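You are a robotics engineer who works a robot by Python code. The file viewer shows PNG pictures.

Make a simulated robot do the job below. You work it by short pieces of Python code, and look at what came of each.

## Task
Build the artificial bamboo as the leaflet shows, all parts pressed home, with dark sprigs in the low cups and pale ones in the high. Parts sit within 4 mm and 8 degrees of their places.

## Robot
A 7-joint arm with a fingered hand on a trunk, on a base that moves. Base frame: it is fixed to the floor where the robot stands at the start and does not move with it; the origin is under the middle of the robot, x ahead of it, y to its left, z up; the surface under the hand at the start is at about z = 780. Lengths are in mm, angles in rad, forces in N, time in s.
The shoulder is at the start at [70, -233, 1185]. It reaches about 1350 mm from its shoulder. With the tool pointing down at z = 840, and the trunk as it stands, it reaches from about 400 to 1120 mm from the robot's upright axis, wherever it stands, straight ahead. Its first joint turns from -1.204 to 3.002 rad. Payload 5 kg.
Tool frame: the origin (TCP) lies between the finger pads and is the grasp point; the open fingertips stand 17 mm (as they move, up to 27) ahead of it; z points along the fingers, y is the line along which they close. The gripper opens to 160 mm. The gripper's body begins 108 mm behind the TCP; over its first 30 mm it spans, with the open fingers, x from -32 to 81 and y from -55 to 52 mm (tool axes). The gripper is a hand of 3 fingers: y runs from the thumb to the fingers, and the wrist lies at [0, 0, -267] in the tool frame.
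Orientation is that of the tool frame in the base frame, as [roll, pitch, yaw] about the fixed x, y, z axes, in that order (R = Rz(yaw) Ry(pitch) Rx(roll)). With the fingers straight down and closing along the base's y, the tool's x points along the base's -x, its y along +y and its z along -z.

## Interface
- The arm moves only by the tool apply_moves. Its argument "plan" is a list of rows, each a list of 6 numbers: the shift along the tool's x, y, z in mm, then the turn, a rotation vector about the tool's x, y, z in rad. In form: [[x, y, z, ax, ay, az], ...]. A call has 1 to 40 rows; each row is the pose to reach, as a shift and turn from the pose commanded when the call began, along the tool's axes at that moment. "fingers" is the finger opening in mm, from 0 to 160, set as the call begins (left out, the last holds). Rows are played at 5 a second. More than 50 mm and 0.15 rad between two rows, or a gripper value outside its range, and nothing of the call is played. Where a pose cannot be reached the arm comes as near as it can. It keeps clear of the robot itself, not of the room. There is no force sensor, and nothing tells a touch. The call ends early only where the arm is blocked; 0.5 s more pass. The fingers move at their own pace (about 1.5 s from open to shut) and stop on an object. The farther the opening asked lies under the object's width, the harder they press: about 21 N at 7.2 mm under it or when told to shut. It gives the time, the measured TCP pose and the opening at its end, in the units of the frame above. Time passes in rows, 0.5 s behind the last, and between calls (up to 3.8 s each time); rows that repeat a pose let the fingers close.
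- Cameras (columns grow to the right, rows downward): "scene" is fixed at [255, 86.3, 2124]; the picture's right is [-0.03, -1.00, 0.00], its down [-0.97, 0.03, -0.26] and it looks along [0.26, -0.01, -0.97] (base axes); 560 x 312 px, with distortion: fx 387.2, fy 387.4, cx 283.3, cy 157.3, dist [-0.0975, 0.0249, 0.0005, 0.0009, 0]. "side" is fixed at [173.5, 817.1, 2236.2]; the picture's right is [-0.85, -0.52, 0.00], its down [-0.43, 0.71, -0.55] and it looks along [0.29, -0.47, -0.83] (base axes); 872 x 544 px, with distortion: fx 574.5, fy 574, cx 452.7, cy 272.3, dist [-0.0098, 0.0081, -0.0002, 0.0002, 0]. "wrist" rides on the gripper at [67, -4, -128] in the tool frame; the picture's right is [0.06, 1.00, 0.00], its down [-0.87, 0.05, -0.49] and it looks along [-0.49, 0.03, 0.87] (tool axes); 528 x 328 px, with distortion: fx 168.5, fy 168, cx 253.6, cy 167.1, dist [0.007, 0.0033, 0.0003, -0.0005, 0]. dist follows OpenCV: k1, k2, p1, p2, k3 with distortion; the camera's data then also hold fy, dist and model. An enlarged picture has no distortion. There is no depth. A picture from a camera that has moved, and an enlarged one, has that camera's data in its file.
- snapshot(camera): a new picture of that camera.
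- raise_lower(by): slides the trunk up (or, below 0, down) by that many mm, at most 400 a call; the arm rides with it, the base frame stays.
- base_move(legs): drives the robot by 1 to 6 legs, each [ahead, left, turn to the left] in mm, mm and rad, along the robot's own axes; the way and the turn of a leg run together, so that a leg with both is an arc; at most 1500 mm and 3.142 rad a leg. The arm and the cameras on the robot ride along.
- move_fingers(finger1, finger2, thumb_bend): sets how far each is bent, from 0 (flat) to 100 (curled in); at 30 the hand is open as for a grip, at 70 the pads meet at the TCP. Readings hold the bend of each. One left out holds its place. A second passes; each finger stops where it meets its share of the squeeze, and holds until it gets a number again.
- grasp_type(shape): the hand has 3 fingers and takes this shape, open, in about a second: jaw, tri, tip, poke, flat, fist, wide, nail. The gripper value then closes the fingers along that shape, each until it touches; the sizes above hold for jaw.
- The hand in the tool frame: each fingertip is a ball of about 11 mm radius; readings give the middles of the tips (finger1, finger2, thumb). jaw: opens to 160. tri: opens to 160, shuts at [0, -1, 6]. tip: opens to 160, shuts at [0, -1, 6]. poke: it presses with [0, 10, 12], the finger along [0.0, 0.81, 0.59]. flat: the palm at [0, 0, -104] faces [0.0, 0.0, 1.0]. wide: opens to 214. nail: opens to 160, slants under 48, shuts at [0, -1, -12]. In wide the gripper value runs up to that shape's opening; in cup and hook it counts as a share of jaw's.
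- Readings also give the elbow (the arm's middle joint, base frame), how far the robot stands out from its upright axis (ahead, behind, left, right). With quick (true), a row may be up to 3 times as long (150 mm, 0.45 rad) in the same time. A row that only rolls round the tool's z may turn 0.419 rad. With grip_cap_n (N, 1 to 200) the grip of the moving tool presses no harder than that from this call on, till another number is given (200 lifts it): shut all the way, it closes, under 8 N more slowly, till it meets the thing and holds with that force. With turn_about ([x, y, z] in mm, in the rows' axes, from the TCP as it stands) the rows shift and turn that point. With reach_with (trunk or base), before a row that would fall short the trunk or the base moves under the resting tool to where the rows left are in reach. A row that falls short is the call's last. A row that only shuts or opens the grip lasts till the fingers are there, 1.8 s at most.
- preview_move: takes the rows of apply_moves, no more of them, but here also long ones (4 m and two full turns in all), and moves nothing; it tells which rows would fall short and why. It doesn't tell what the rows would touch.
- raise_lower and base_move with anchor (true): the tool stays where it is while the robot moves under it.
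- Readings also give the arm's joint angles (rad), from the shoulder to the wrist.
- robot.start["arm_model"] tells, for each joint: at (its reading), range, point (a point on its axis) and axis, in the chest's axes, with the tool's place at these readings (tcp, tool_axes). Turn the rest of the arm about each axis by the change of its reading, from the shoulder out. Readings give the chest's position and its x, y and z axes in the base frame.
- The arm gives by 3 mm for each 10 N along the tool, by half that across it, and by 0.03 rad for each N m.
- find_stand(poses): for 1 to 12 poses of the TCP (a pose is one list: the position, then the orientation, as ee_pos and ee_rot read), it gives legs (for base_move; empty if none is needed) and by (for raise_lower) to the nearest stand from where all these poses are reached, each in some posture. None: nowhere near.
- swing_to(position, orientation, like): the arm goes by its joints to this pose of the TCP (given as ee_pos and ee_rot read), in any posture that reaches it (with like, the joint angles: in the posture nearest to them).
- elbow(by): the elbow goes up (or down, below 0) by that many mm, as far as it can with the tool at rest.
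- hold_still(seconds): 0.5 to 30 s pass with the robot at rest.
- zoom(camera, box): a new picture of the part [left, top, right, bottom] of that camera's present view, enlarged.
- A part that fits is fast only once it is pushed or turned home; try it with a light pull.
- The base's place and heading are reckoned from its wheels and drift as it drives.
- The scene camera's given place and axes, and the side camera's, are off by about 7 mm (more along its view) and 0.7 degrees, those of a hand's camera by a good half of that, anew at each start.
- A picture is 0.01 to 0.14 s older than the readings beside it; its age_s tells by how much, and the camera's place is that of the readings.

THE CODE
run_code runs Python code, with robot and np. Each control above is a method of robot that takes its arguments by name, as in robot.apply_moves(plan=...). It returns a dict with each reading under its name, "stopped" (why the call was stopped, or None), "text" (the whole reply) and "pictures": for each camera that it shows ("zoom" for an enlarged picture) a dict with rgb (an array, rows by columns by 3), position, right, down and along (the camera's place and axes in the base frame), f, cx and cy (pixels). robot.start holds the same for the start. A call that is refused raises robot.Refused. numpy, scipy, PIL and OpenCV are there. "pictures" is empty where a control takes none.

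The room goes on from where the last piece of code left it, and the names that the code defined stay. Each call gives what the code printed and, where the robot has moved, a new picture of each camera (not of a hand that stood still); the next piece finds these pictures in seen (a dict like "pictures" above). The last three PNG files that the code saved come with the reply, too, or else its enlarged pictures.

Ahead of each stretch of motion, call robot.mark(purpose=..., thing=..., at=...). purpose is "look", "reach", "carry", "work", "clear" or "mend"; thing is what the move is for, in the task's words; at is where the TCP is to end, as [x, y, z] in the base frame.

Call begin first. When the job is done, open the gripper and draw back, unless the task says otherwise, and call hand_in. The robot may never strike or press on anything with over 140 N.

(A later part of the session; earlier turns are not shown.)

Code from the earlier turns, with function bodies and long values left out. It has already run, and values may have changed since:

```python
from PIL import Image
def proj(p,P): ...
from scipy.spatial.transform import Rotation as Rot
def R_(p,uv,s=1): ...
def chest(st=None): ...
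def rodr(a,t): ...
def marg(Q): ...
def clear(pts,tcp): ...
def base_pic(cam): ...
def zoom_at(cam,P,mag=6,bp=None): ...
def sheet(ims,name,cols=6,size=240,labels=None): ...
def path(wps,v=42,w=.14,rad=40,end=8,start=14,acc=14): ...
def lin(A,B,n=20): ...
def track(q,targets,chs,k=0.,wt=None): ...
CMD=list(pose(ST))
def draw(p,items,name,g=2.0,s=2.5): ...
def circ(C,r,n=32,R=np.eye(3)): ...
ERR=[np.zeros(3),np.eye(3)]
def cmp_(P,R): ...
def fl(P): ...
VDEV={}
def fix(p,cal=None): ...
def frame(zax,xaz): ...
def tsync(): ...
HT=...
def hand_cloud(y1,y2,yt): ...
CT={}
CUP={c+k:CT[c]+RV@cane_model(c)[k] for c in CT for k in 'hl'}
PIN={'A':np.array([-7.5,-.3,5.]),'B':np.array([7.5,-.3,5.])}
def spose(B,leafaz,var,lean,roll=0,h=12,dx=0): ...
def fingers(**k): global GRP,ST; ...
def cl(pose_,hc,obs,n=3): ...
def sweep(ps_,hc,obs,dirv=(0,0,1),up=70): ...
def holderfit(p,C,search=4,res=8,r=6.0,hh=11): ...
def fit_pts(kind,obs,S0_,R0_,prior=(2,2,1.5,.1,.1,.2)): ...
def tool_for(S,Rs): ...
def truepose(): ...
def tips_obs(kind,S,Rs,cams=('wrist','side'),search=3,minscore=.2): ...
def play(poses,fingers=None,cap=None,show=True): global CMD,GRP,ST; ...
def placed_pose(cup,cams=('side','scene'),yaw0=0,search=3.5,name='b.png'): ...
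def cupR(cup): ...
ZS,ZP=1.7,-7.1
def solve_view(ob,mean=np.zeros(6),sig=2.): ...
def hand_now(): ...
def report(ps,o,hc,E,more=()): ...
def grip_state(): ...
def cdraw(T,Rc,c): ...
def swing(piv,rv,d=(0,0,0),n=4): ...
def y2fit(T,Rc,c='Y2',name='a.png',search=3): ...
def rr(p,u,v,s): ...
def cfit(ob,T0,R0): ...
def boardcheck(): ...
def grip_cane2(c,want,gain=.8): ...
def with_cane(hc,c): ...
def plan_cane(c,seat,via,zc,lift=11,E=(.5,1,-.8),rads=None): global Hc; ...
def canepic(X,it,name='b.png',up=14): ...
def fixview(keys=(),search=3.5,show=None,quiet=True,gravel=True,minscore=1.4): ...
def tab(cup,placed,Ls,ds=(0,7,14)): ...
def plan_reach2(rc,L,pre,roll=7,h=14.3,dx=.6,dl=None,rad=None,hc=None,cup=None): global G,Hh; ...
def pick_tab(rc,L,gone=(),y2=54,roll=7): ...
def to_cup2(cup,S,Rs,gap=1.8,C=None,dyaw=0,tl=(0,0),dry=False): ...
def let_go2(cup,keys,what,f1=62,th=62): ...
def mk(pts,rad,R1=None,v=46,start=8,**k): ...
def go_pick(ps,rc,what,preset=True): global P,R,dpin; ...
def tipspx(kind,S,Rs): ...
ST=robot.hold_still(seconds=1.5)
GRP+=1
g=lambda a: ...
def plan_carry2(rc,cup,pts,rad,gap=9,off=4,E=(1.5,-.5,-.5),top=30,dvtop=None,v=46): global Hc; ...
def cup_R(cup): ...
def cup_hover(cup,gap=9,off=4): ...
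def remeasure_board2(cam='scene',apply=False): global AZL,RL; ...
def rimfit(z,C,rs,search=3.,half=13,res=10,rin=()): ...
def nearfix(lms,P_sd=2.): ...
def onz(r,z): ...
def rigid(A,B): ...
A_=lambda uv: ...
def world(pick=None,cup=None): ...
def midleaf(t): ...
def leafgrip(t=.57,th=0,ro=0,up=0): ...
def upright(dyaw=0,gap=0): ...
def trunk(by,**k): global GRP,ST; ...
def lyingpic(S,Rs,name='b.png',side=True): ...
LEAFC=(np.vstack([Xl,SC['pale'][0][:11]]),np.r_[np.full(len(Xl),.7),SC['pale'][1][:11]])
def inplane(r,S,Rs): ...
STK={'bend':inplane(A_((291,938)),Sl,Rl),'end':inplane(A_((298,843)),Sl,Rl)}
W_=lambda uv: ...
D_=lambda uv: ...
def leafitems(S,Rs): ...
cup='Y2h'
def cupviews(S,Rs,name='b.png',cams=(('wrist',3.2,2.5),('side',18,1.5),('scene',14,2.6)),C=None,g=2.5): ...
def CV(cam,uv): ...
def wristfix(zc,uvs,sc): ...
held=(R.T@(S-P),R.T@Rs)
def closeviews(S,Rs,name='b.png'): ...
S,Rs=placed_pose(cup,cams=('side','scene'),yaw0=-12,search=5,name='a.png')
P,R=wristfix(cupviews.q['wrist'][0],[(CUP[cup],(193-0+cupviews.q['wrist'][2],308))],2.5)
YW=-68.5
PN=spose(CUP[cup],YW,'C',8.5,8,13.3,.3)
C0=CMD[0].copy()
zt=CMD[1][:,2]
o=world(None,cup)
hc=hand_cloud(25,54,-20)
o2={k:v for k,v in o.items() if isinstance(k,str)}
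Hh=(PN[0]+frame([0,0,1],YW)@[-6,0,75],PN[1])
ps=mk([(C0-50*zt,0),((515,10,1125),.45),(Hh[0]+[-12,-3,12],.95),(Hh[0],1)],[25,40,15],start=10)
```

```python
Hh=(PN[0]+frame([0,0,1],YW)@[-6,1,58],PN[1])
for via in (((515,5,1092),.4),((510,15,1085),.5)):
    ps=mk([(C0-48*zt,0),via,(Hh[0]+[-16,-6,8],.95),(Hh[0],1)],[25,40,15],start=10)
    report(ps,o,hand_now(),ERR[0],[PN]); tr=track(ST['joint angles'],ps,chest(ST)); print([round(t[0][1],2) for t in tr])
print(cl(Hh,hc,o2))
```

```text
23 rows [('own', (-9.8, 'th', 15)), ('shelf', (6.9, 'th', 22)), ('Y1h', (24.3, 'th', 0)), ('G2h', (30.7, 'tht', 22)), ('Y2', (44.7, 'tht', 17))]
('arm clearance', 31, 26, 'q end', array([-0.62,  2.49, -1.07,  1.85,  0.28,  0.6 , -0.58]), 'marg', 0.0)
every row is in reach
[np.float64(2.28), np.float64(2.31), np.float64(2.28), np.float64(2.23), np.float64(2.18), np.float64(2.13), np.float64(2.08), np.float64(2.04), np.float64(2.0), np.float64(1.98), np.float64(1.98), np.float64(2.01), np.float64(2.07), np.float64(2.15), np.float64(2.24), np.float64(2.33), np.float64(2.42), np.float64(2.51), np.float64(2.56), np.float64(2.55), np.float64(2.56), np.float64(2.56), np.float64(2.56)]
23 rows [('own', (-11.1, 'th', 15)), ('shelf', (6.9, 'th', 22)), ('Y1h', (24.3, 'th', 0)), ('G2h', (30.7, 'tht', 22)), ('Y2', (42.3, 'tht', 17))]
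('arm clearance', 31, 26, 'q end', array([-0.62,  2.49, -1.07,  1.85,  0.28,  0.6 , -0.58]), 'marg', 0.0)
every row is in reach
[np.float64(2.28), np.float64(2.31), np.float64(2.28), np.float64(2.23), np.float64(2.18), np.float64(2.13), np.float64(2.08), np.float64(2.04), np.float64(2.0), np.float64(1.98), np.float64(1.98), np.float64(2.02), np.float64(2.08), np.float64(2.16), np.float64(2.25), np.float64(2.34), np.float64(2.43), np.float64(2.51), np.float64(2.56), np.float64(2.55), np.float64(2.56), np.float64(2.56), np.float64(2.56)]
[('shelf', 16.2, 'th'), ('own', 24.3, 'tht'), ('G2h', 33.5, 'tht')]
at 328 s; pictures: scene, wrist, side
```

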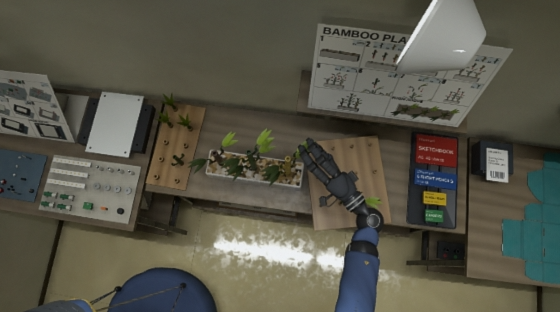

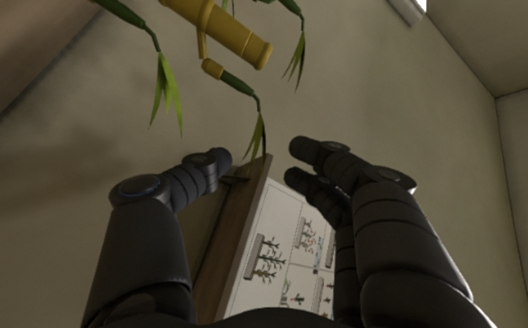

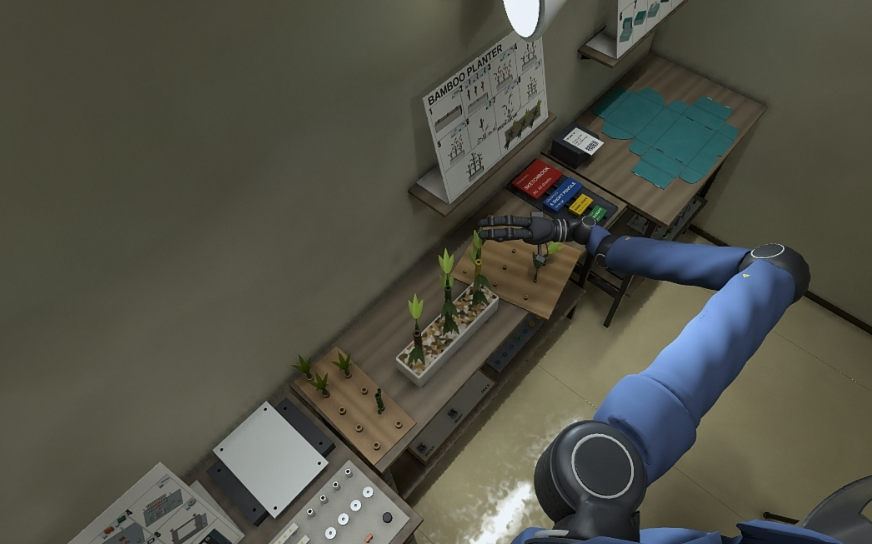

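```python
Hh=(PN[0]+frame([0,0,1],YW)@[-7,1,75],PN[1]); R0=CMD[1].copy()
ps1=mk([(C0-42*zt,0),(C0-62*zt+[0,6,0],.15)],[20],start=10,end=10)
report(ps1,o,hand_now(),ERR[0]); print(sweep((ps1[-1][0]+ERR[0],ps1[-1][1]),hand_now(),o,up=70))
keep=[CMD[0].copy(),CMD[1].copy()]; q1=track(ST['joint angles'],ps1,chest(ST))[-1][0]
CMD[0],CMD[1]=ps1[-1][0]+[0,0,65],ps1[-1][1]
ps2=mk([((525,35,1132),.55),(Hh[0]+[-12,0,10],.97),(Hh[0],1)],[40,12],start=12)
ch_=chest(ST); tr=track(q1,ps2+lin(ps2[-1],PN,4),(ch_[0]+[0,0,65],ch_[1])); print([round(float(marg(t[0])),2) for t in tr],tr[-1][0])
print(len(ps2),sorted([cl((p+ERR[0],r),hand_now(),o,1)[0] for p,r in ps2],key=lambda x:x[1])[:3],min(float(clear(t[1][None],t[3])[0]) for t in tr))
CMD[0],CMD[1]=keep
```

```text
8 rows [('own', (13.5, 'tht', 1)), ('Y1h', (23.9, 'th', 0)), ('Y2', (58.6, 'f1t', 0))]
('arm clearance', 128, 0, 'q end', array([ 1.53,  2.18, -2.28,  1.39,  0.7 ,  1.31,  1.16]), 'marg', 0.2)
every row is in reach
[('own', 27.6, 'tht'), ('Y1h', 60.2, 'tht'), ('Y2', 82.4, 'f1t')]
[0.3, 0.32, 0.37, 0.46, 0.57, 0.58, 0.54, 0.52, 0.5, 0.42, 0.33, 0.24, 0.16, 0.08, 0.02, 0.01, 0.01, 0.01, 0.01, 0.03, 0.05, 0.07, 0.09] [-0.85  2.47 -1.05  1.81  0.49  0.5  -0.48]
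19 [('shelf', 16.4, 'th'), ('own', 19.0, 'th'), ('shelf', 20.6, 'th')] 13.95554055445956
at 328 s; pictures: scene, wrist, side
```

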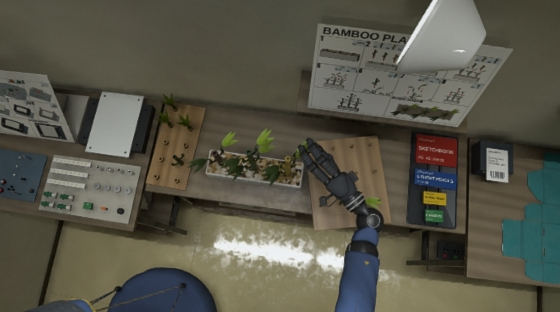

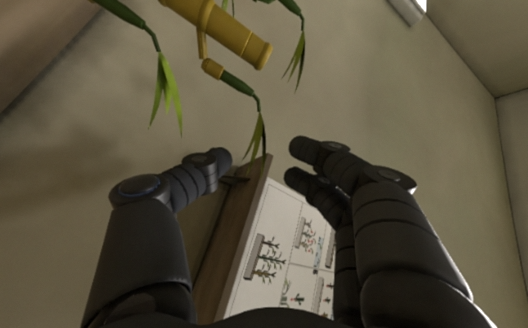

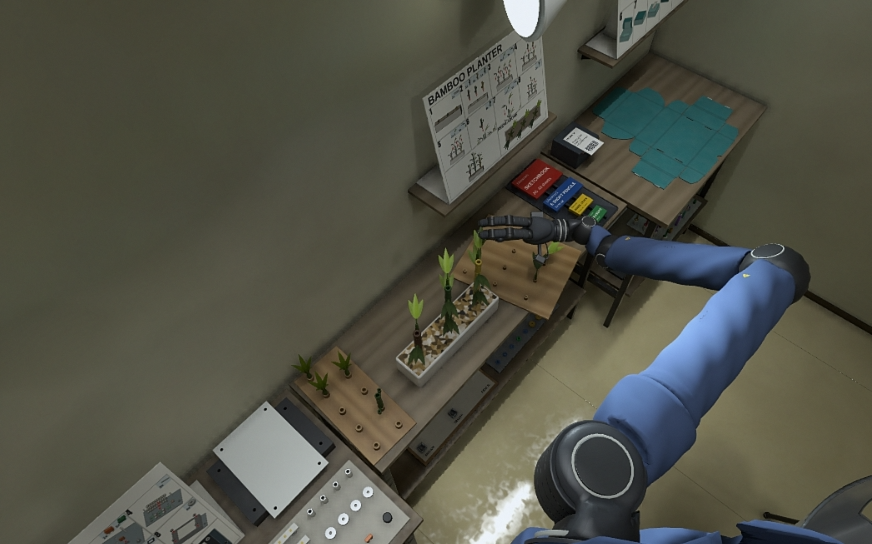

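```python
Hh=(PN[0]+frame([0,0,1],YW)@[-7,1,75],PN[1])
ps=mk([(C0-50*zt,0),((512,12,1125),.45),(Hh[0]+[-14,-2,12],.95),(Hh[0],1)],[25,40,15],start=10)
report(ps,o,hand_now(),ERR[0],[PN])
tr=track(ST['joint angles'],ps,chest(ST)); print('elbow',[t[1][3].round() for t in tr[::4]])
robot.mark(purpose='mend',thing='pale sprig standing loose in the high cup of the upper yellow cane',at=fl(PN[0]))
play(ps); fingers(finger1=63,finger2=48,thumb_bend=66.8)
P,R=fixview(['G2t','B1t','Y2t'],minscore=1.0,quiet=False,show='a.png'); tsync()
Sx,Rx=CUP[cup]-[0,0,ZS],frame([0,0,1],YW)
tp,ims_,lb_=tips_obs('pale',Sx,Rx,('wrist','side'),4,.2); sheet(ims_,'c.png',6,200,lb_)
Sx,Rx=fit_pts('pale',tp+[((0,0,-2),(CUP[cup],np.array([0,0,1.])),.2)],Sx,Rx,prior=(.3,.3,.3,.05,.05,.1))
```

```text
23 rows [('own', (12.7, 'tht', 1)), ('shelf', (16.4, 'th', 22)), ('Y1h', (24.3, 'th', 0)), ('G2h', (34.1, 'tht', 22)), ('Y2', (58.7, 'f1t', 0))]
('arm clearance', 31, 26, 'q end', array([-0.56,  2.46, -1.05,  1.85,  0.19,  0.61, -0.61]), 'marg', 0.0)
every row is in reach
elbow [array([ -41.,   14., 1323.]), array([   4.,   -2., 1404.]), array([ 142.,    4., 1531.]), array([ 333.,   97., 1647.]), array([ 522.,  294., 1687.]), array([ 445.,  316., 1786.])]
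t 335.0 rows 23 tcp [ 565.    80.1 1104.1] err [-1.15  2.3  -1.92] rot err(mrad) [-3.  2.  1.] gap 48.7 q [-0.46  2.57 -1.11  1.9   0.18  0.69 -0.63] elb [ 439.  324. 1793.]
bend [63.0, 48.0, 65.0] tips [[15.4, 25.4, 6.8], [-14.4, 54.1, 6.0], [-0.3, -20.0, 5.3]] gap 32.5
G2t [-1.95  3.9   0.  ] (array([7.5, 4.5]), np.float64(1.23))
B1t [-2.   2.9  0. ] (array([9. , 4.5]), np.float64(0.53))
Y2t [-2.05  3.3   0.  ] (array([8.1, 4.9]), np.float64(1.95))
view dev [-1.96 -2.01 -1.07] [ 2.6 -0.4 -0.2] cost 5.2 gravel 3 all 5 true [ 567.09   78.05 1103.88] true-cmd [ 0.93  0.25 -2.14] [-8.  1.  2.]
resid [('tip0', 0.15), ('tip1', 3.39), ('tip2', 2.97), ('tip2', 0.44), ('pt', 0.2)] seat [ 562.18   64.6  1011.39] tilt [-2.05  0.33] yaw -66.6 peg sd [0.3  0.2  0.39]
at 336 s; pictures: scene, wrist, side, a.png, c.png
```

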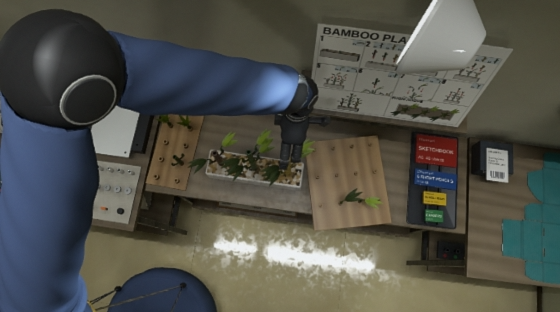

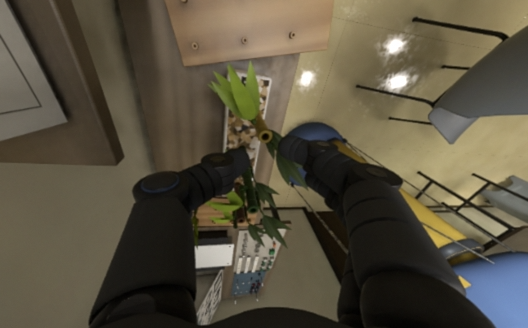

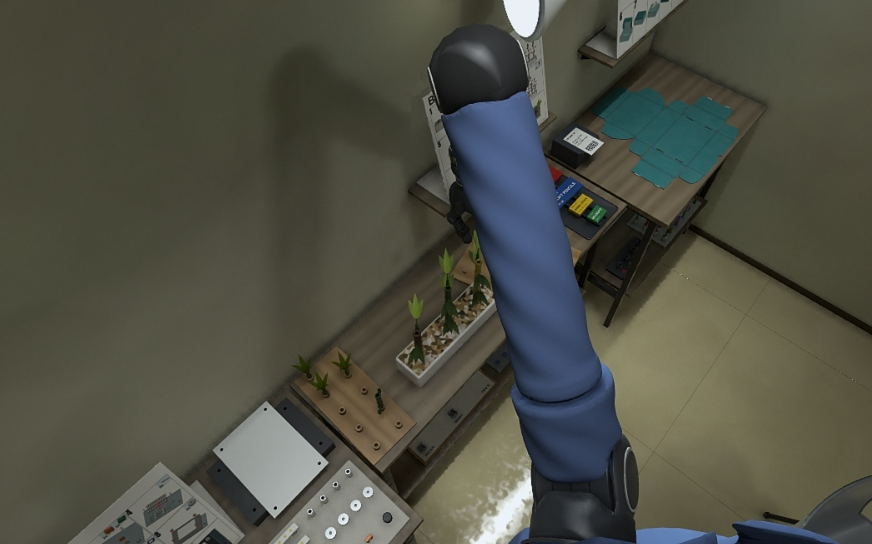

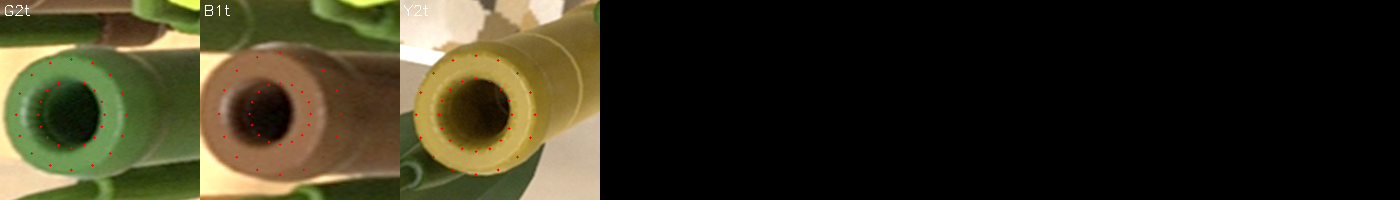

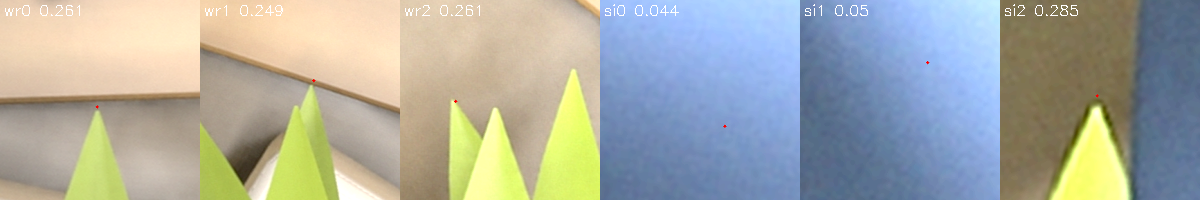

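```python
RIM={'G2':(8.3,5.1),'Y2':(8.3,5.1),'B1':(9.4,5.1),'G3':(7.0,5.1)}
def topfix(tops=('Y2','G2','B1'),holders=((0,0),(1,0),(2,0)),name='a.png',search=3.,first=True,mean=None):
    if first: fixview([],quiet=True); base_ob=list(fixview.ob)
    else: base_ob=[]
    bw=base_pic('wrist')
    for it,sr in enumerate((search,1.2)):
        ob=list(base_ob); ims=[];lb=[]
        for k in tops:
            X=CT[k]
            if (X-fix(bw)['position'])@fix(bw)['along']<30: continue
            p=zoom_at('wrist',X,6,bw)
            if p is None: continue
            Q,v=rimfit(p,X,RIM[k][0]+np.arange(-.45,.46,.15),sr,half=14,res=8,rin=RIM[k][1]+np.arange(-.3,.31,.15)); ims.append(v); lb.append(f'{k} {rimfit.last[:2]}')
            if rimfit.last[0]>.35 and rimfit.last[1]>.4: ob.append((k,p,proj(fix(p),Q)[0],X,.2))
        for k in holders:
            if (HT[k]-fix(bw)['position'])@fix(bw)['along']<40: continue
            p=zoom_at('wrist',HT[k],6,bw)
            if p is None: continue
            Q,uv,v=holderfit(p,HT[k],sr+1); ims.append(v); lb.append(f'{k} {holderfit.last}')
            if holderfit.last[0]>.4 and holderfit.last[1]>.15: ob.append((k,p,uv,HT[k],.35))
        s=solve_view(ob,np.zeros(6) if mean is None else mean,2.)
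    if name and ims: sheet(ims,name,7,200,lb)
    P,R=truepose(); res=[(o[0],round(float(np.linalg.norm(s.fun[2*i:2*i+2])*o[4]),2)) for i,o in enumerate(ob)]
    print(' topfix dev',s.x[:3],(1000*s.x[3:]).round(1),'cost',round(s.cost,1),res,'true-cmd',P-CMD[0],(1000*Rot.from_matrix(R@CMD[1].T).as_rotvec()).round()); return P,R
P,R=topfix(search=5); tsync()
Sx,Rx=CUP[cup]-[0,0,ZS],frame([0,0,1],-68)
qq=zoom_at('wrist',Sx+Rx@[25,0,45],4); Image.fromarray(draw(qq,leafitems(Sx,Rx)+[(circ(CT['Y2'],8.3),(0,255,255))],None,2.5,2.5)).save('b.png')
```

```text
view dev [-1.49 -1.36 -0.75] [ 4.3 -1.5 -0.4] cost 4.7 gravel 3 all 3 true [ 566.8    78.58 1103.88] true-cmd [ 0.64  0.78 -2.14] [-9. -0.  2.]
 topfix dev [-2.02 -2.6  -0.85] [ 1.5 -0.2 -1. ] cost 14.7 [('g-57_22', 0.13), ('g-30_-22', 0.14), ('g-30_22', 0.09), ('Y2', 0.33), ('G2', 0.32), ('B1', 0.53), ((0, 0), 0.52), ((1, 0), 0.66), ((2, 0), 0.76)] true-cmd [ 0.9   0.02 -2.57] [-6.  0.  2.]
at 336 s; pictures: a.png, b.png
```

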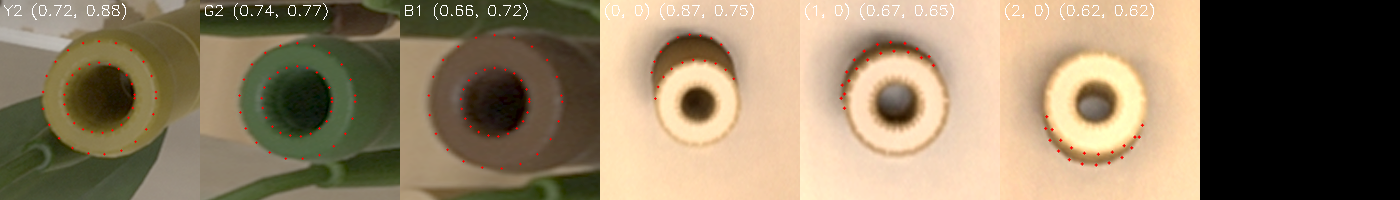

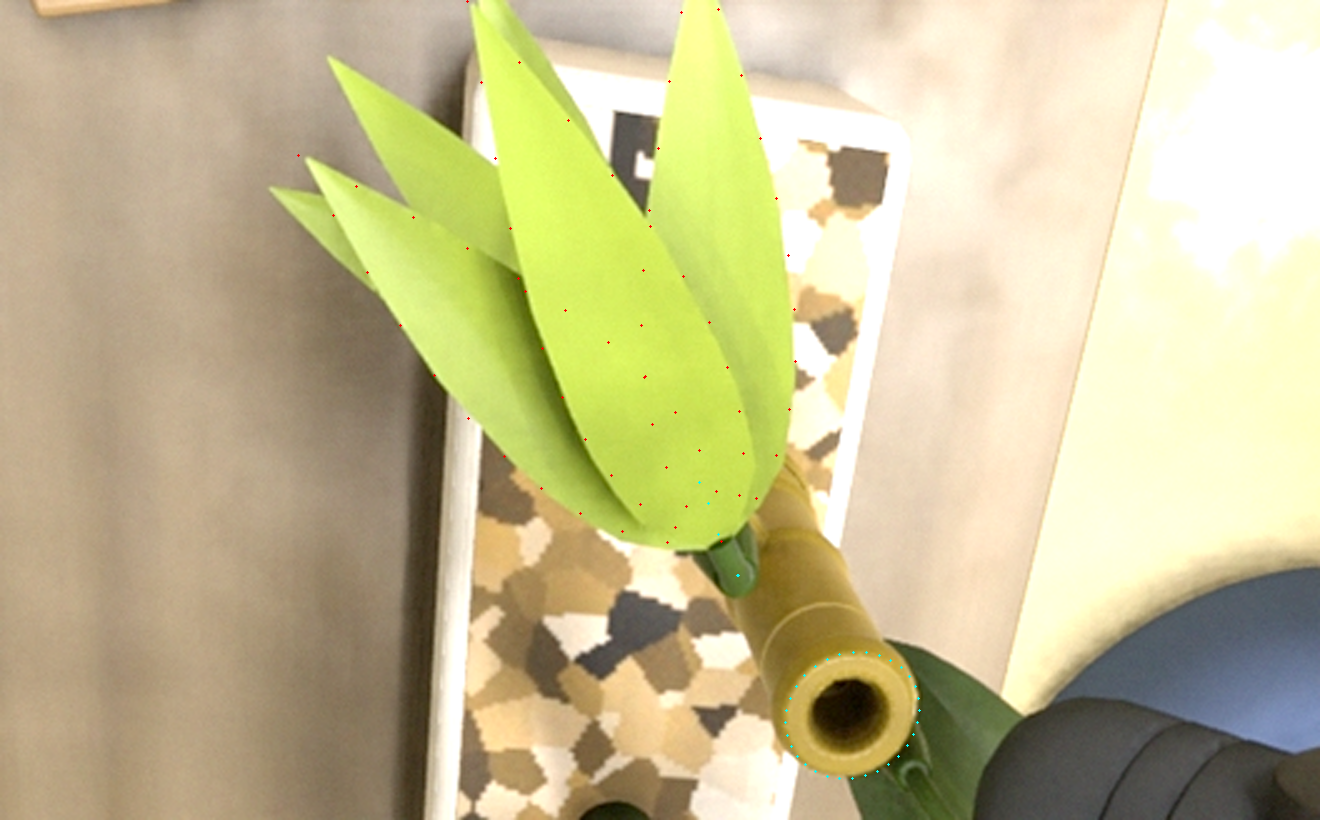

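```python
YW=-68.7; PN=spose(CUP[cup],YW,'C',8.5,8,13.3,.3); F=frame([0,0,1],YW)
o=world(None,cup); o['own']=(CUP[cup]-[0,0,ZS]+LEAFC[0][:-11]@F.T,LEAFC[1][:-11])
ps=path([cmp_(PN[0]+F@[-3,1,38],PN[1]),cmp_(*PN)],v=22,rad=15,end=5,start=10); report(ps,o,hand_now(),ERR[0])
vd=VDEV[GRP].copy(); play(ps); P,R=topfix(search=3.5,mean=vd); tsync()
def pin_cup(P,R,h=13.0):
    d=CUP[cup]+[0,0,h]-(P+R@PIN['C']); print('stem from pinch point',F.T@d); return F.T@d
dpin=pin_cup(P,R)
Sx,Rx=CUP[cup]-[0,0,ZS],F
def standpic(Sx,Rx,name='b.png'):
    it=leafitems(Sx,Rx)+[(circ(CT[cup[:2]],8.3),(0,255,255))]; standpic.q=qq=zoom_at('wrist',Sx+Rx@[25,0,45],2.6); standpic.s=s=zoom_at('side',Sx+Rx@[10,0,25],13)
    Image.fromarray(np.hstack([draw(qq,it,None,2.5,2.5)[:816,200:1100],draw(s,it,None,2.5,1.5)[:816,400:900]])).save(name)
standpic(Sx,Rx)
```

```text
5 rows [('Y2', (7.6, 'f1t', 3)), ('own', (10.9, 'tht', 2)), ('shelf', (13.3, 'th', 2)), ('Y2l', (13.4, 'f2t', 4)), ('G2h', (33.3, 'tht', 1))]
('arm clearance', 33, 4, 'q end', array([-0.54,  2.45, -1.06,  1.85,  0.17,  0.62, -0.63]), 'marg', 0.03)
every row is in reach
t 337.5 rows 5 tcp [ 564.9   73.4 1031.9] err [-2.01  2.52 -1.69] rot err(mrad) [ 1. -1.  2.] gap 32.5 q [-0.44  2.43 -1.03  1.88  0.03  0.61 -0.69] elb [ 436.  254. 1752.]
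view dev [-0.61 -1.05  0.17] [ 3.1 -1.6  0.8] cost 1.2 gravel 1 all 1 true [ 566.24   73.15 1031.4 ] true-cmd [-0.67  2.27 -2.19] [-5. -4.  1.]
 topfix dev [-1.66 -2.42 -0.83] [ 1.   0.7 -0.6] cost 9.4 [('g140_22', 0.11), ('Y2', 0.43), ('G2', 0.47), ('B1', 0.58), ((0, 0), 0.15), ((1, 0), 0.13), ((2, 0), 0.38)] true-cmd [ 0.02  0.79 -2.09] [-3. -3.  4.]
stem from pinch point [ 0.73  0.52 -0.74]
at 337 s; pictures: scene, wrist, side, a.png, b.png
```

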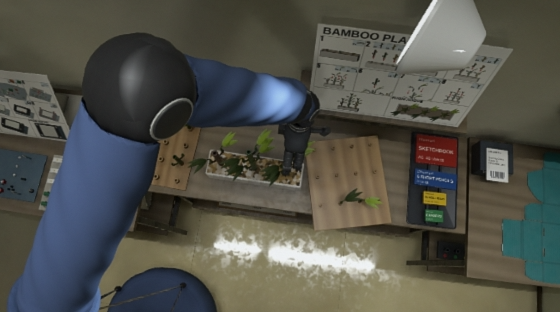

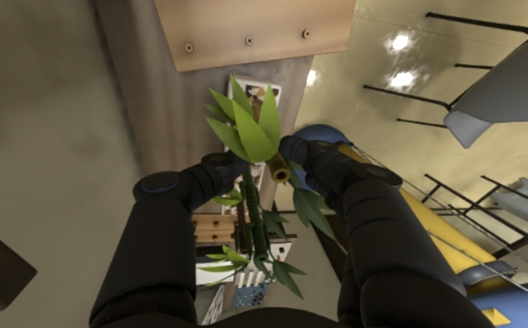

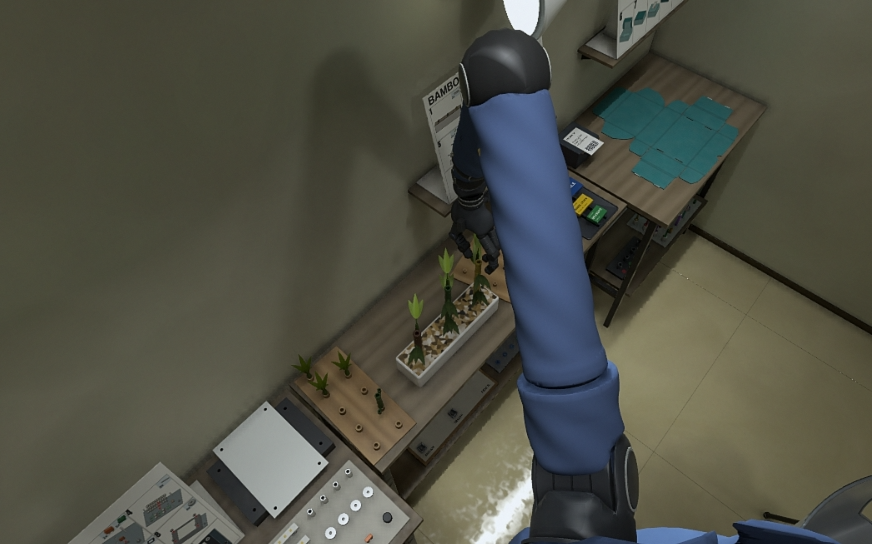

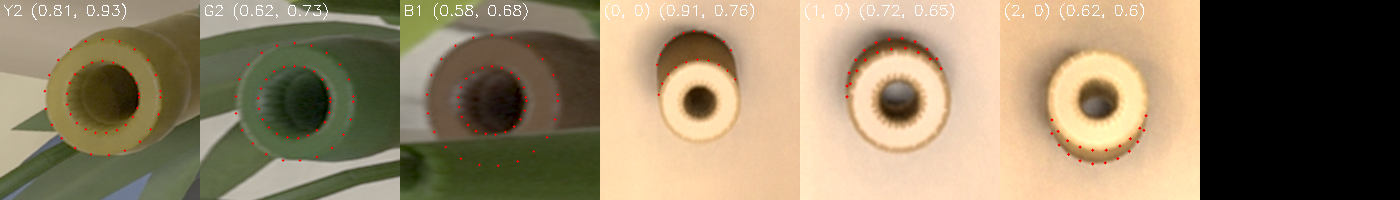

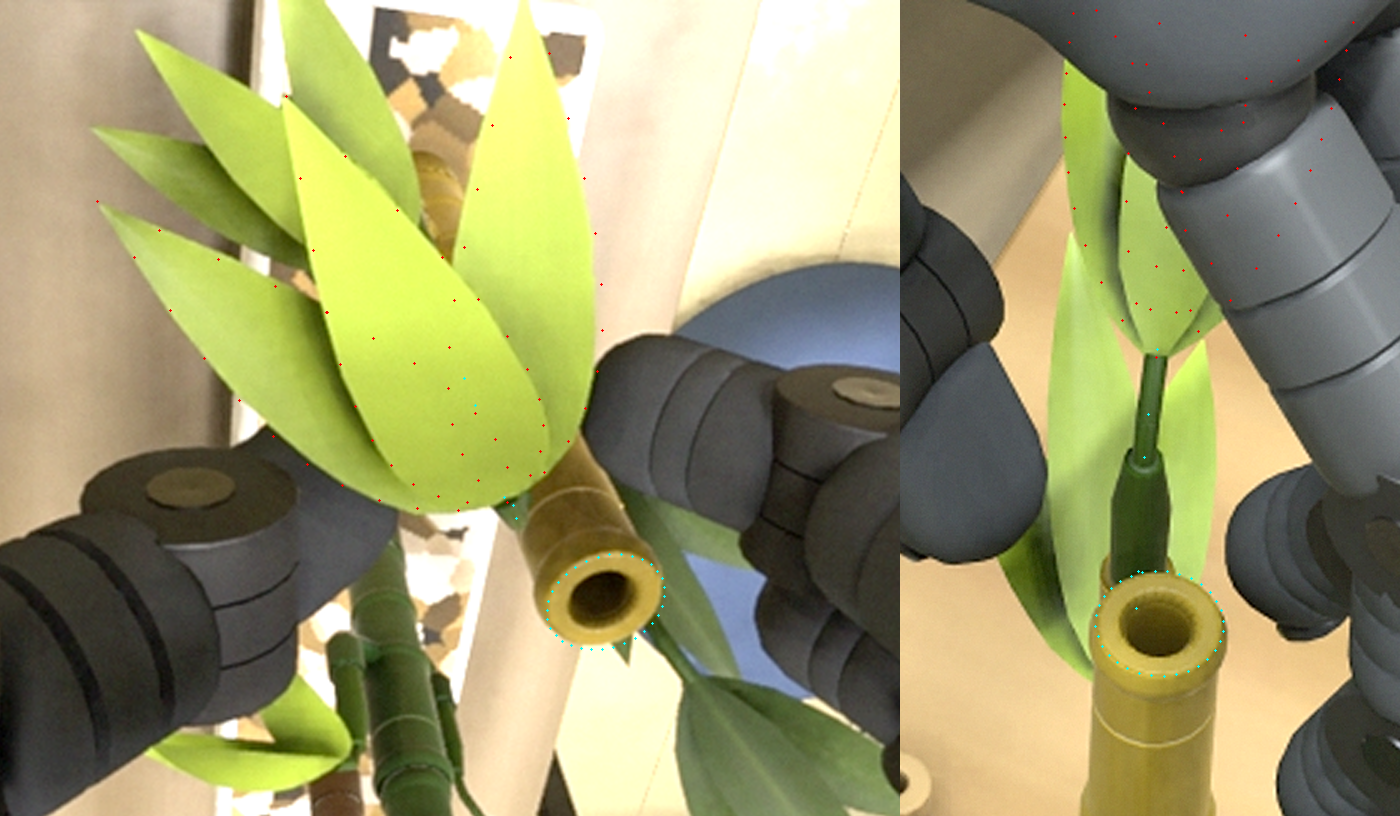

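```python
vd=VDEV[GRP].copy(); play([(CMD[0]+F@(dpin-[.2,.05,-.2])*.8,CMD[1])]); P,R=topfix(search=3,mean=vd,name=None); tsync(); dpin=pin_cup(P,R)
```

```text
t 338.1 rows 1 tcp [ 566.9   73.7 1030.7] err [-0.51  3.08 -2.46] rot err(mrad) [ 1. -1.  2.] gap 32.5 q [-0.44  2.43 -1.03  1.87  0.03  0.61 -0.69] elb [ 438.  260. 1753.]
view dev [-0.47 -0.43  0.05] [ 1.2 -1.3  0.5] cost 0.3 gravel 1 all 1 true [ 567.58   71.77 1030.76] true-cmd [ 0.16  1.15 -2.4 ] [-4. -2.  2.]
 topfix dev [-1.12 -1.23  0.26] [-0.2 -0.4 -1.3] cost 10.9 [('g140_22', 0.11), ('Y2', 0.54), ('G2', 0.42), ('B1', 0.63), ((0, 0), 0.13), ((1, 0), 0.19), ((2, 0), 0.34)] true-cmd [ 0.6   0.76 -2.99] [-3. -3.  4.]
stem from pinch point [ 0.07 -0.39  0.59]
at 338 s; pictures: scene, wrist, side, 4447_zoom.png, 4448_zoom.png, 4449_zoom.png
```

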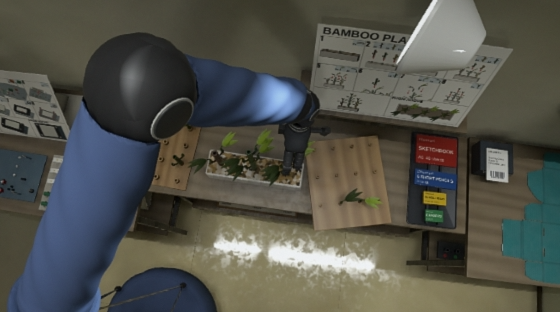

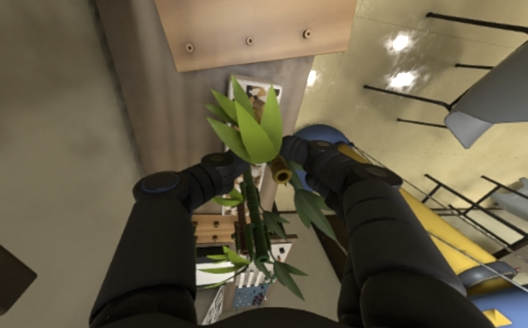

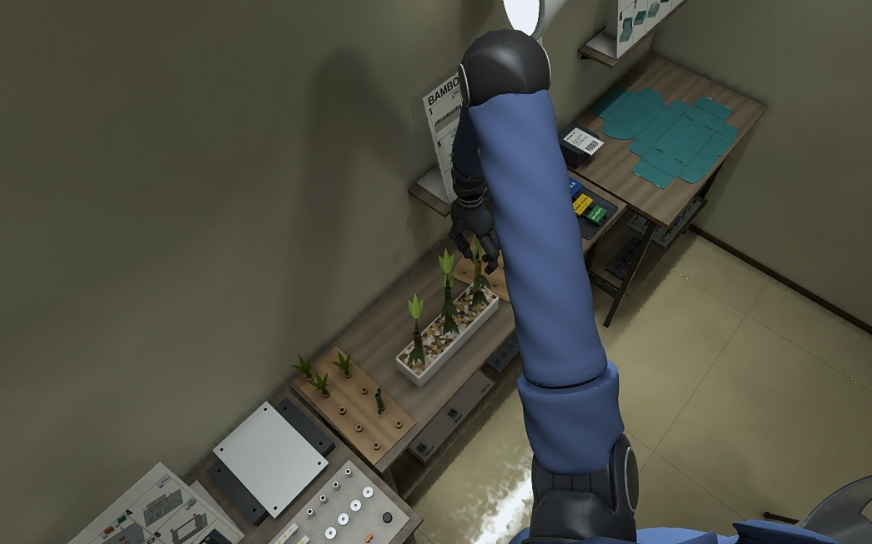

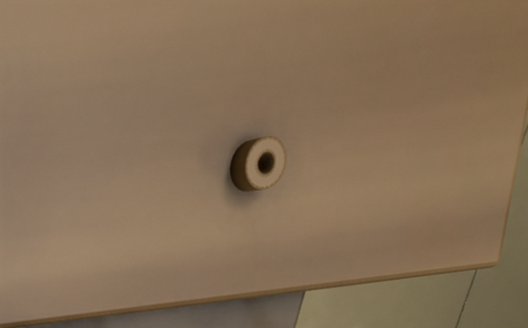

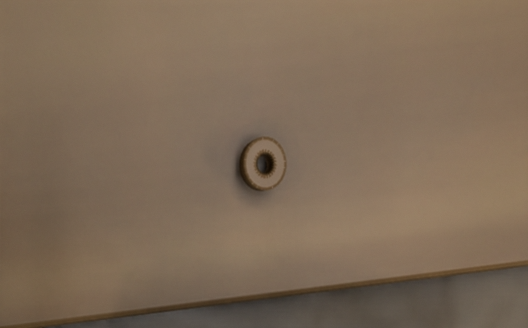

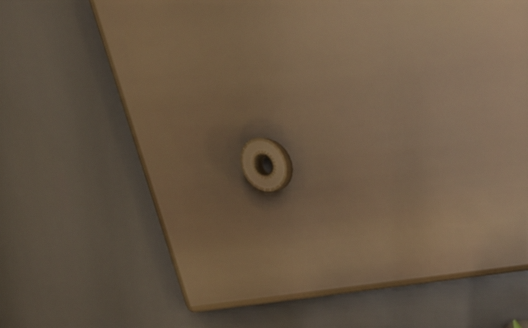

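```python
vd=VDEV[GRP].copy(); fingers(finger1=76,thumb_bend=76)
P,R=topfix(search=3,mean=vd,name=None); tsync()
Sx,Rx=CUP[cup]-[0,0,ZS],F
for y in (-69,-64,-60,-56,-52): pass
standpic(Sx,Rx)
```

```text
bend [69.0, 48.0, 74.0] tips [[15.0, 14.3, 4.5], [-14.9, 55.0, 5.0], [-0.4, -5.5, 0.6]] gap 9.8
view dev [-1.01 -1.23  0.16] [ 3.6 -2.7  1.1] cost 2.0 gravel 1 all 1 true [ 568.23   73.69 1029.64] true-cmd [ 0.81  3.07 -3.52] [-7. -2.  2.]
 topfix dev [-1.81 -3.62 -1.19] [-0.2 -1.2 -2. ] cost 10.9 [('g140_22', 0.12), ('Y2', 0.39), ('G2', 0.42), ('B1', 0.68), ((0, 0), 0.1), ((1, 0), 0.24), ((2, 0), 0.38)] true-cmd [ 1.34  0.75 -3.55] [-3. -3.  4.]
at 339 s; pictures: scene, wrist, side, b.png
```

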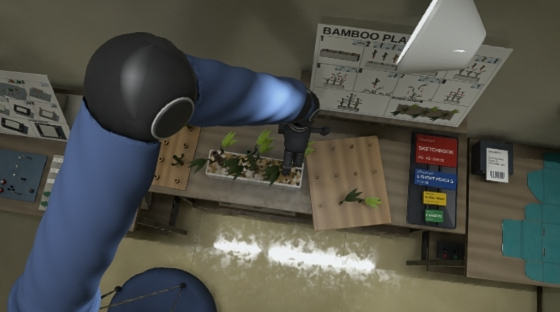

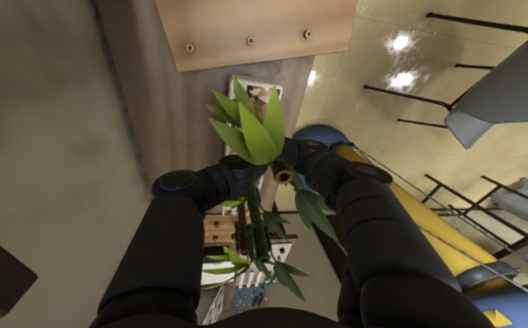

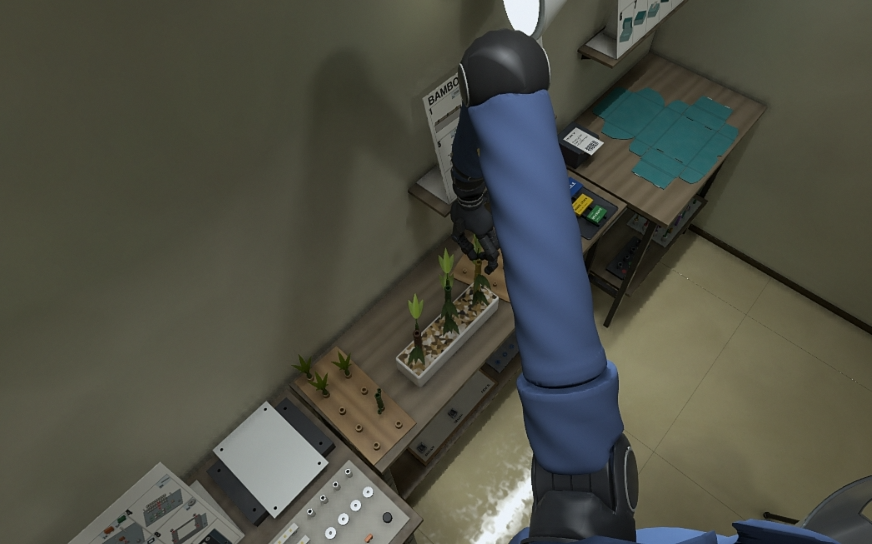

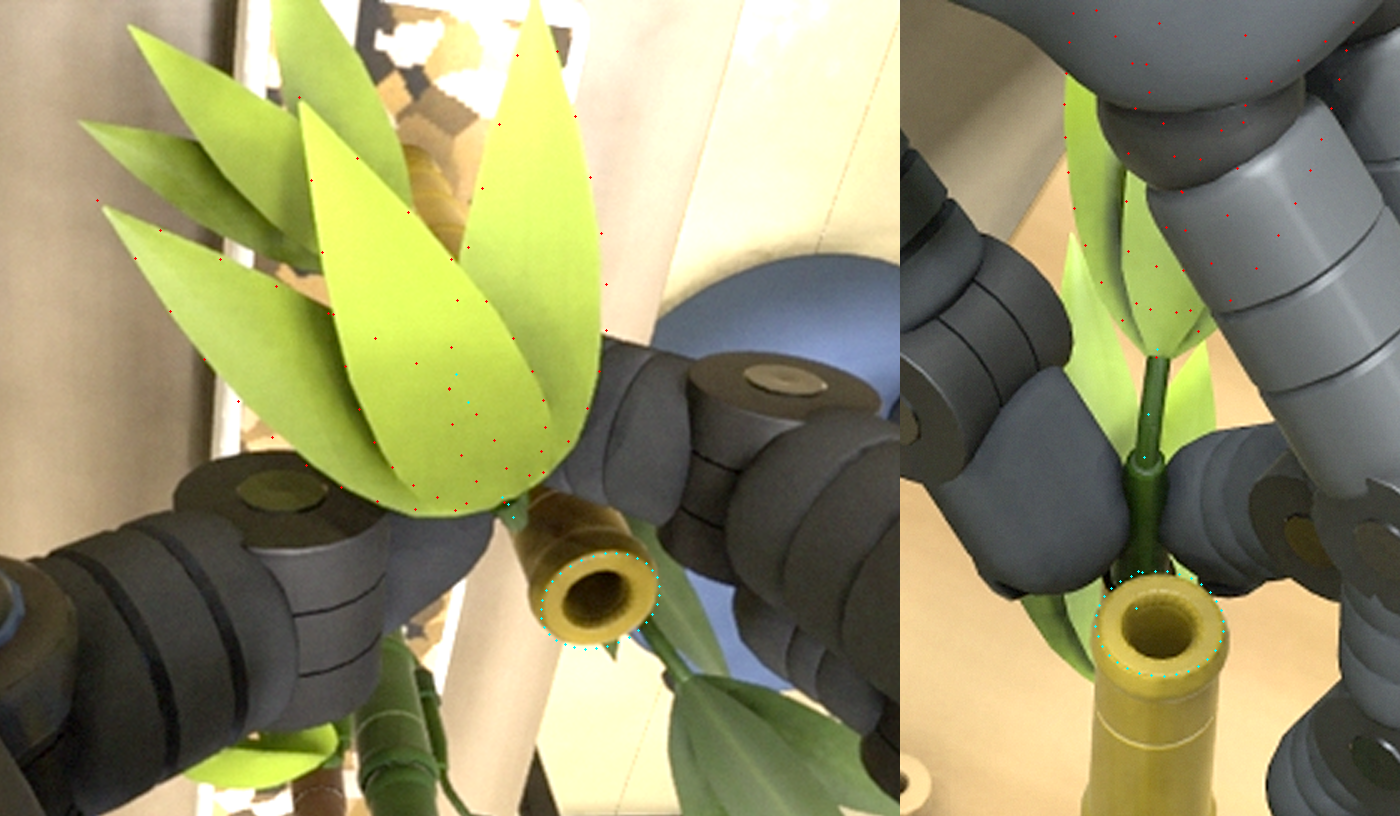

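```python
held=(R.T@(Sx-P),R.T@Rx); grip_state()
robot.mark(purpose='mend',thing='pale sprig, to turn it to its heading in the high cup',at=fl(CMD[0]+[0,0,5]))
C0=CMD[0].copy(); vd=VDEV[GRP].copy(); play([(C0+[0,0,z],CMD[1]) for z in (1.8,3.5,5.2)]); print(ST['fingertips'])
P,R=topfix(search=3,mean=vd,name=None); print('hand says sprig rose',(P+R@held[0]-Sx)); standpic(Sx,Rx)
```

```text
pinch line ahead of stem 0.5 height 16.0 tips in sprig axes [  2.42 -11.25  14.91] [-1.86 13.68 17.1 ]
t 340.1 rows 3 tcp [ 566.6   72.4 1035.9] err [-0.81  1.78 -2.46] rot err(mrad) [ 1. -1.  2.] gap 9.8 q [-0.44  2.43 -1.03  1.87  0.03  0.61 -0.69] elb [ 437.  260. 1755.]
[[14.4, 15.2, 3.6], [-14.9, 55.0, 5.0], [0.8, -3.9, 0.7]]
view dev [-1.43 -1.44 -1.56] [ 1.4 -2.2 -2.2] cost 2.8 gravel 2 all 2 true [ 567.61   71.33 1034.75] true-cmd [ 0.19  0.71 -3.61] [-3. -3.  3.]
 topfix dev [-1.71 -1.52 -1.59] [ 1.4 -1.6 -2.1] cost 13.6 [('g-140_-22', 0.1), ('g140_22', 0.09), ('Y2', 0.24), ('G2', 0.42), ('B1', 0.65), ((0, 0), 0.65), ((1, 0), 0.63), ((2, 0), 0.69)] true-cmd [ 0.38  0.63 -3.66] [-3. -2.  3.]
hand says sprig rose [-0.97 -0.12  5.1 ]
at 340 s; pictures: scene, wrist, side, b.png
```

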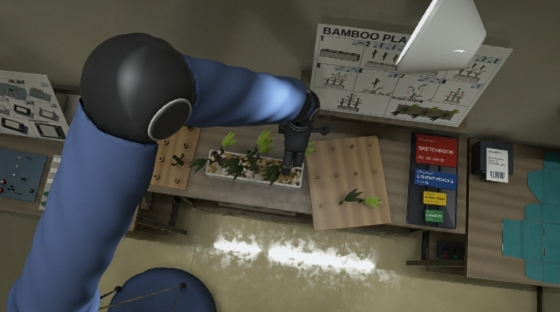

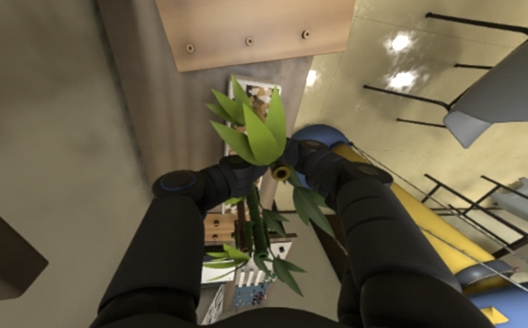

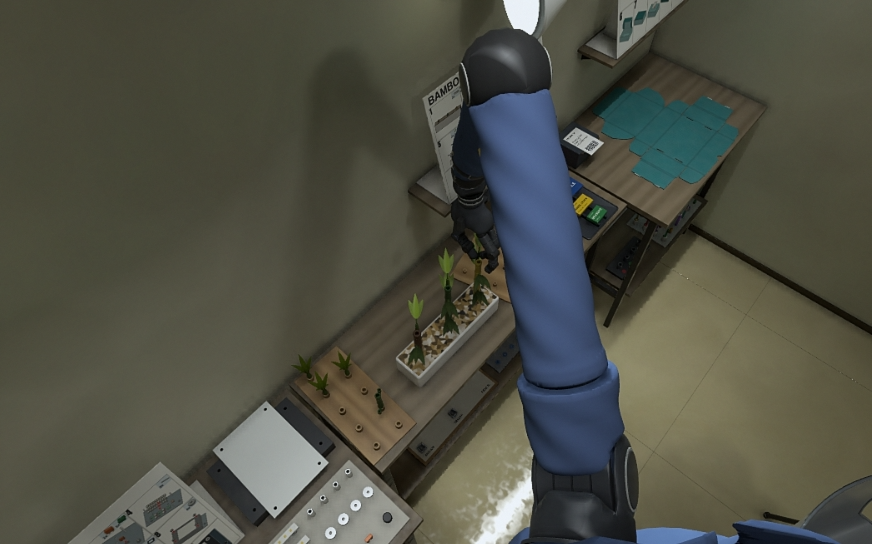

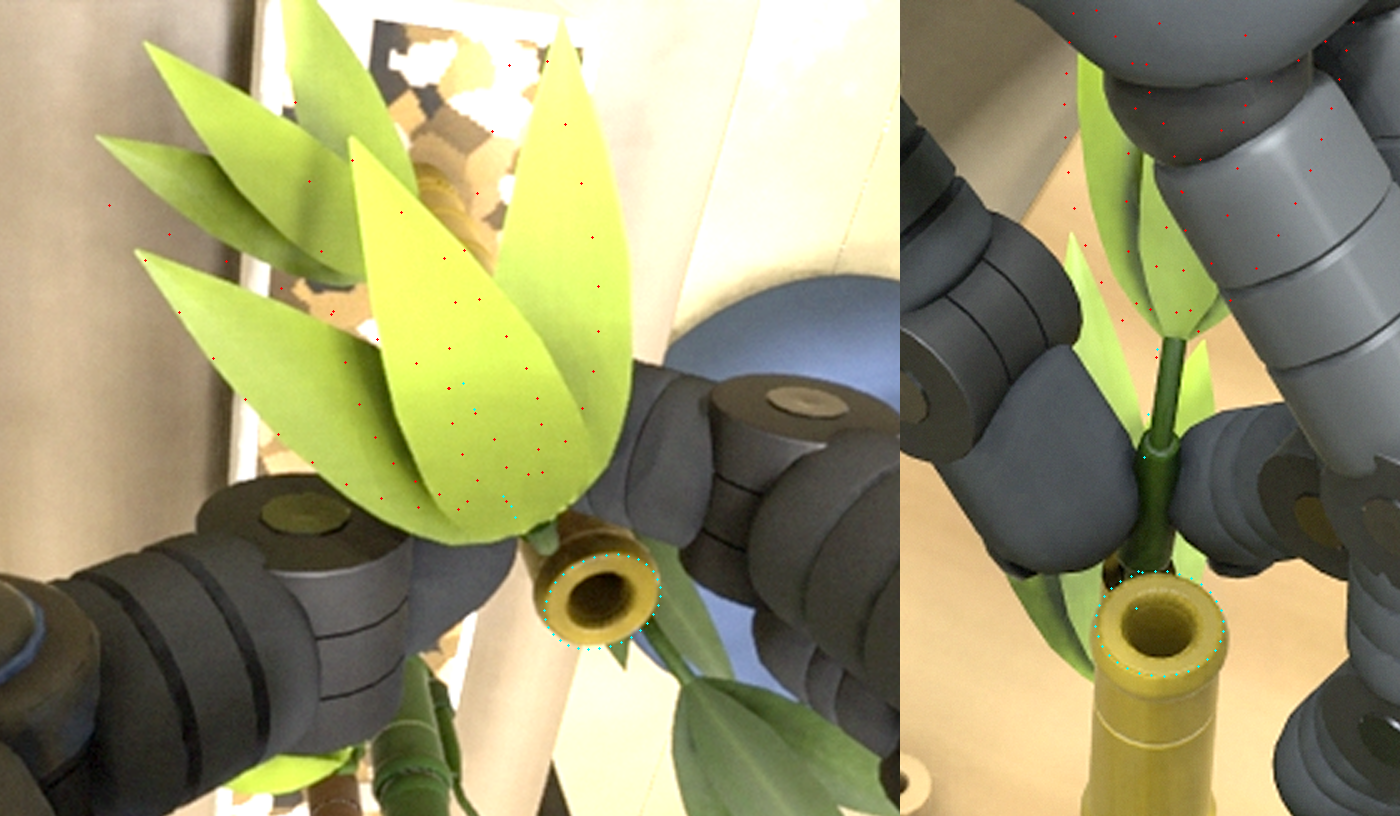

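```python
Wq=lambda uv:R_(standpic.q,(uv[0]+200,uv[1]),2.5); Ws=lambda uv:R_(standpic.s,(uv[0]-500,uv[1]),1.5)
ob=[('tip2',Wq((132,247)),.2),('tip1',Wq((350,133)),.2),('tip0',Wq((562,12)),.2),((0,0,28),Ws((1160,441)),.3),(tuple(STK['end']),Ws((1175,338)),.4),((0,0,-6),(CUP[cup],np.array([0,0,1.])),.3)]
S,Rs=fit_pts('pale',ob,P+R@held[0],R@held[1],prior=(2,2,2,.1,.1,.1)); held=(R.T@(S-P),R.T@Rs); grip_state(); print('shoulder over cup',S[2]+ZS-CUP[cup][2]); standpic(S,Rs)
o={k:v for k,v in world(None,cup).items() if isinstance(k,str)}
for dy in (-2,0):
  for tl in ((0,0),(1,-1)):
    Rd=rodr([0,0,1],np.radians(dy))@cupR(cup)@Rot.from_rotvec(np.radians([tl[0],tl[1],0])).as_matrix(); T_=tool_for(CUP[cup]-[0,0,ZS],Rd); print(dy,tl,sweep((T_[0]-[0,0,9],T_[1]),hand_now(),o,up=14),np.degrees(np.arccos(-T_[1][2,2])).round(1))
```

```text
resid [('tip2', 0.09), ('tip1', 0.2), ('tip0', 0.38), ('pt', 0.28), ('pt', 0.29), ('pt', 0.17)] seat [ 561.57   64.69 1015.98] tilt [-3.31 -0.07] yaw -67.0 peg sd [0.3  0.31 0.45]
pinch line ahead of stem 0.4 height 16.8 tips in sprig axes [  1.59 -11.36  16.85] [-0.79 12.15 16.79]
shoulder over cup 4.831448474875742
-2 (0, 0) [('Y2', 7.4, 'tht'), ('shelf', 9.0, 'palm'), ('Y2l', 20.1, 'f2t')] 12.4
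-2 (1, -1) [('Y2', 7.0, 'tht'), ('shelf', 12.8, 'palm'), ('Y2l', 20.1, 'f2t')] 11.0
0 (0, 0) [('Y2', 7.0, 'tht'), ('shelf', 9.6, 'palm'), ('Y2l', 21.8, 'f2t')] 12.4
0 (1, -1) [('Y2', 6.6, 'tht'), ('shelf', 13.4, 'palm'), ('Y2l', 21.7, 'f2t')] 11.0
at 340 s; pictures: b.png
```

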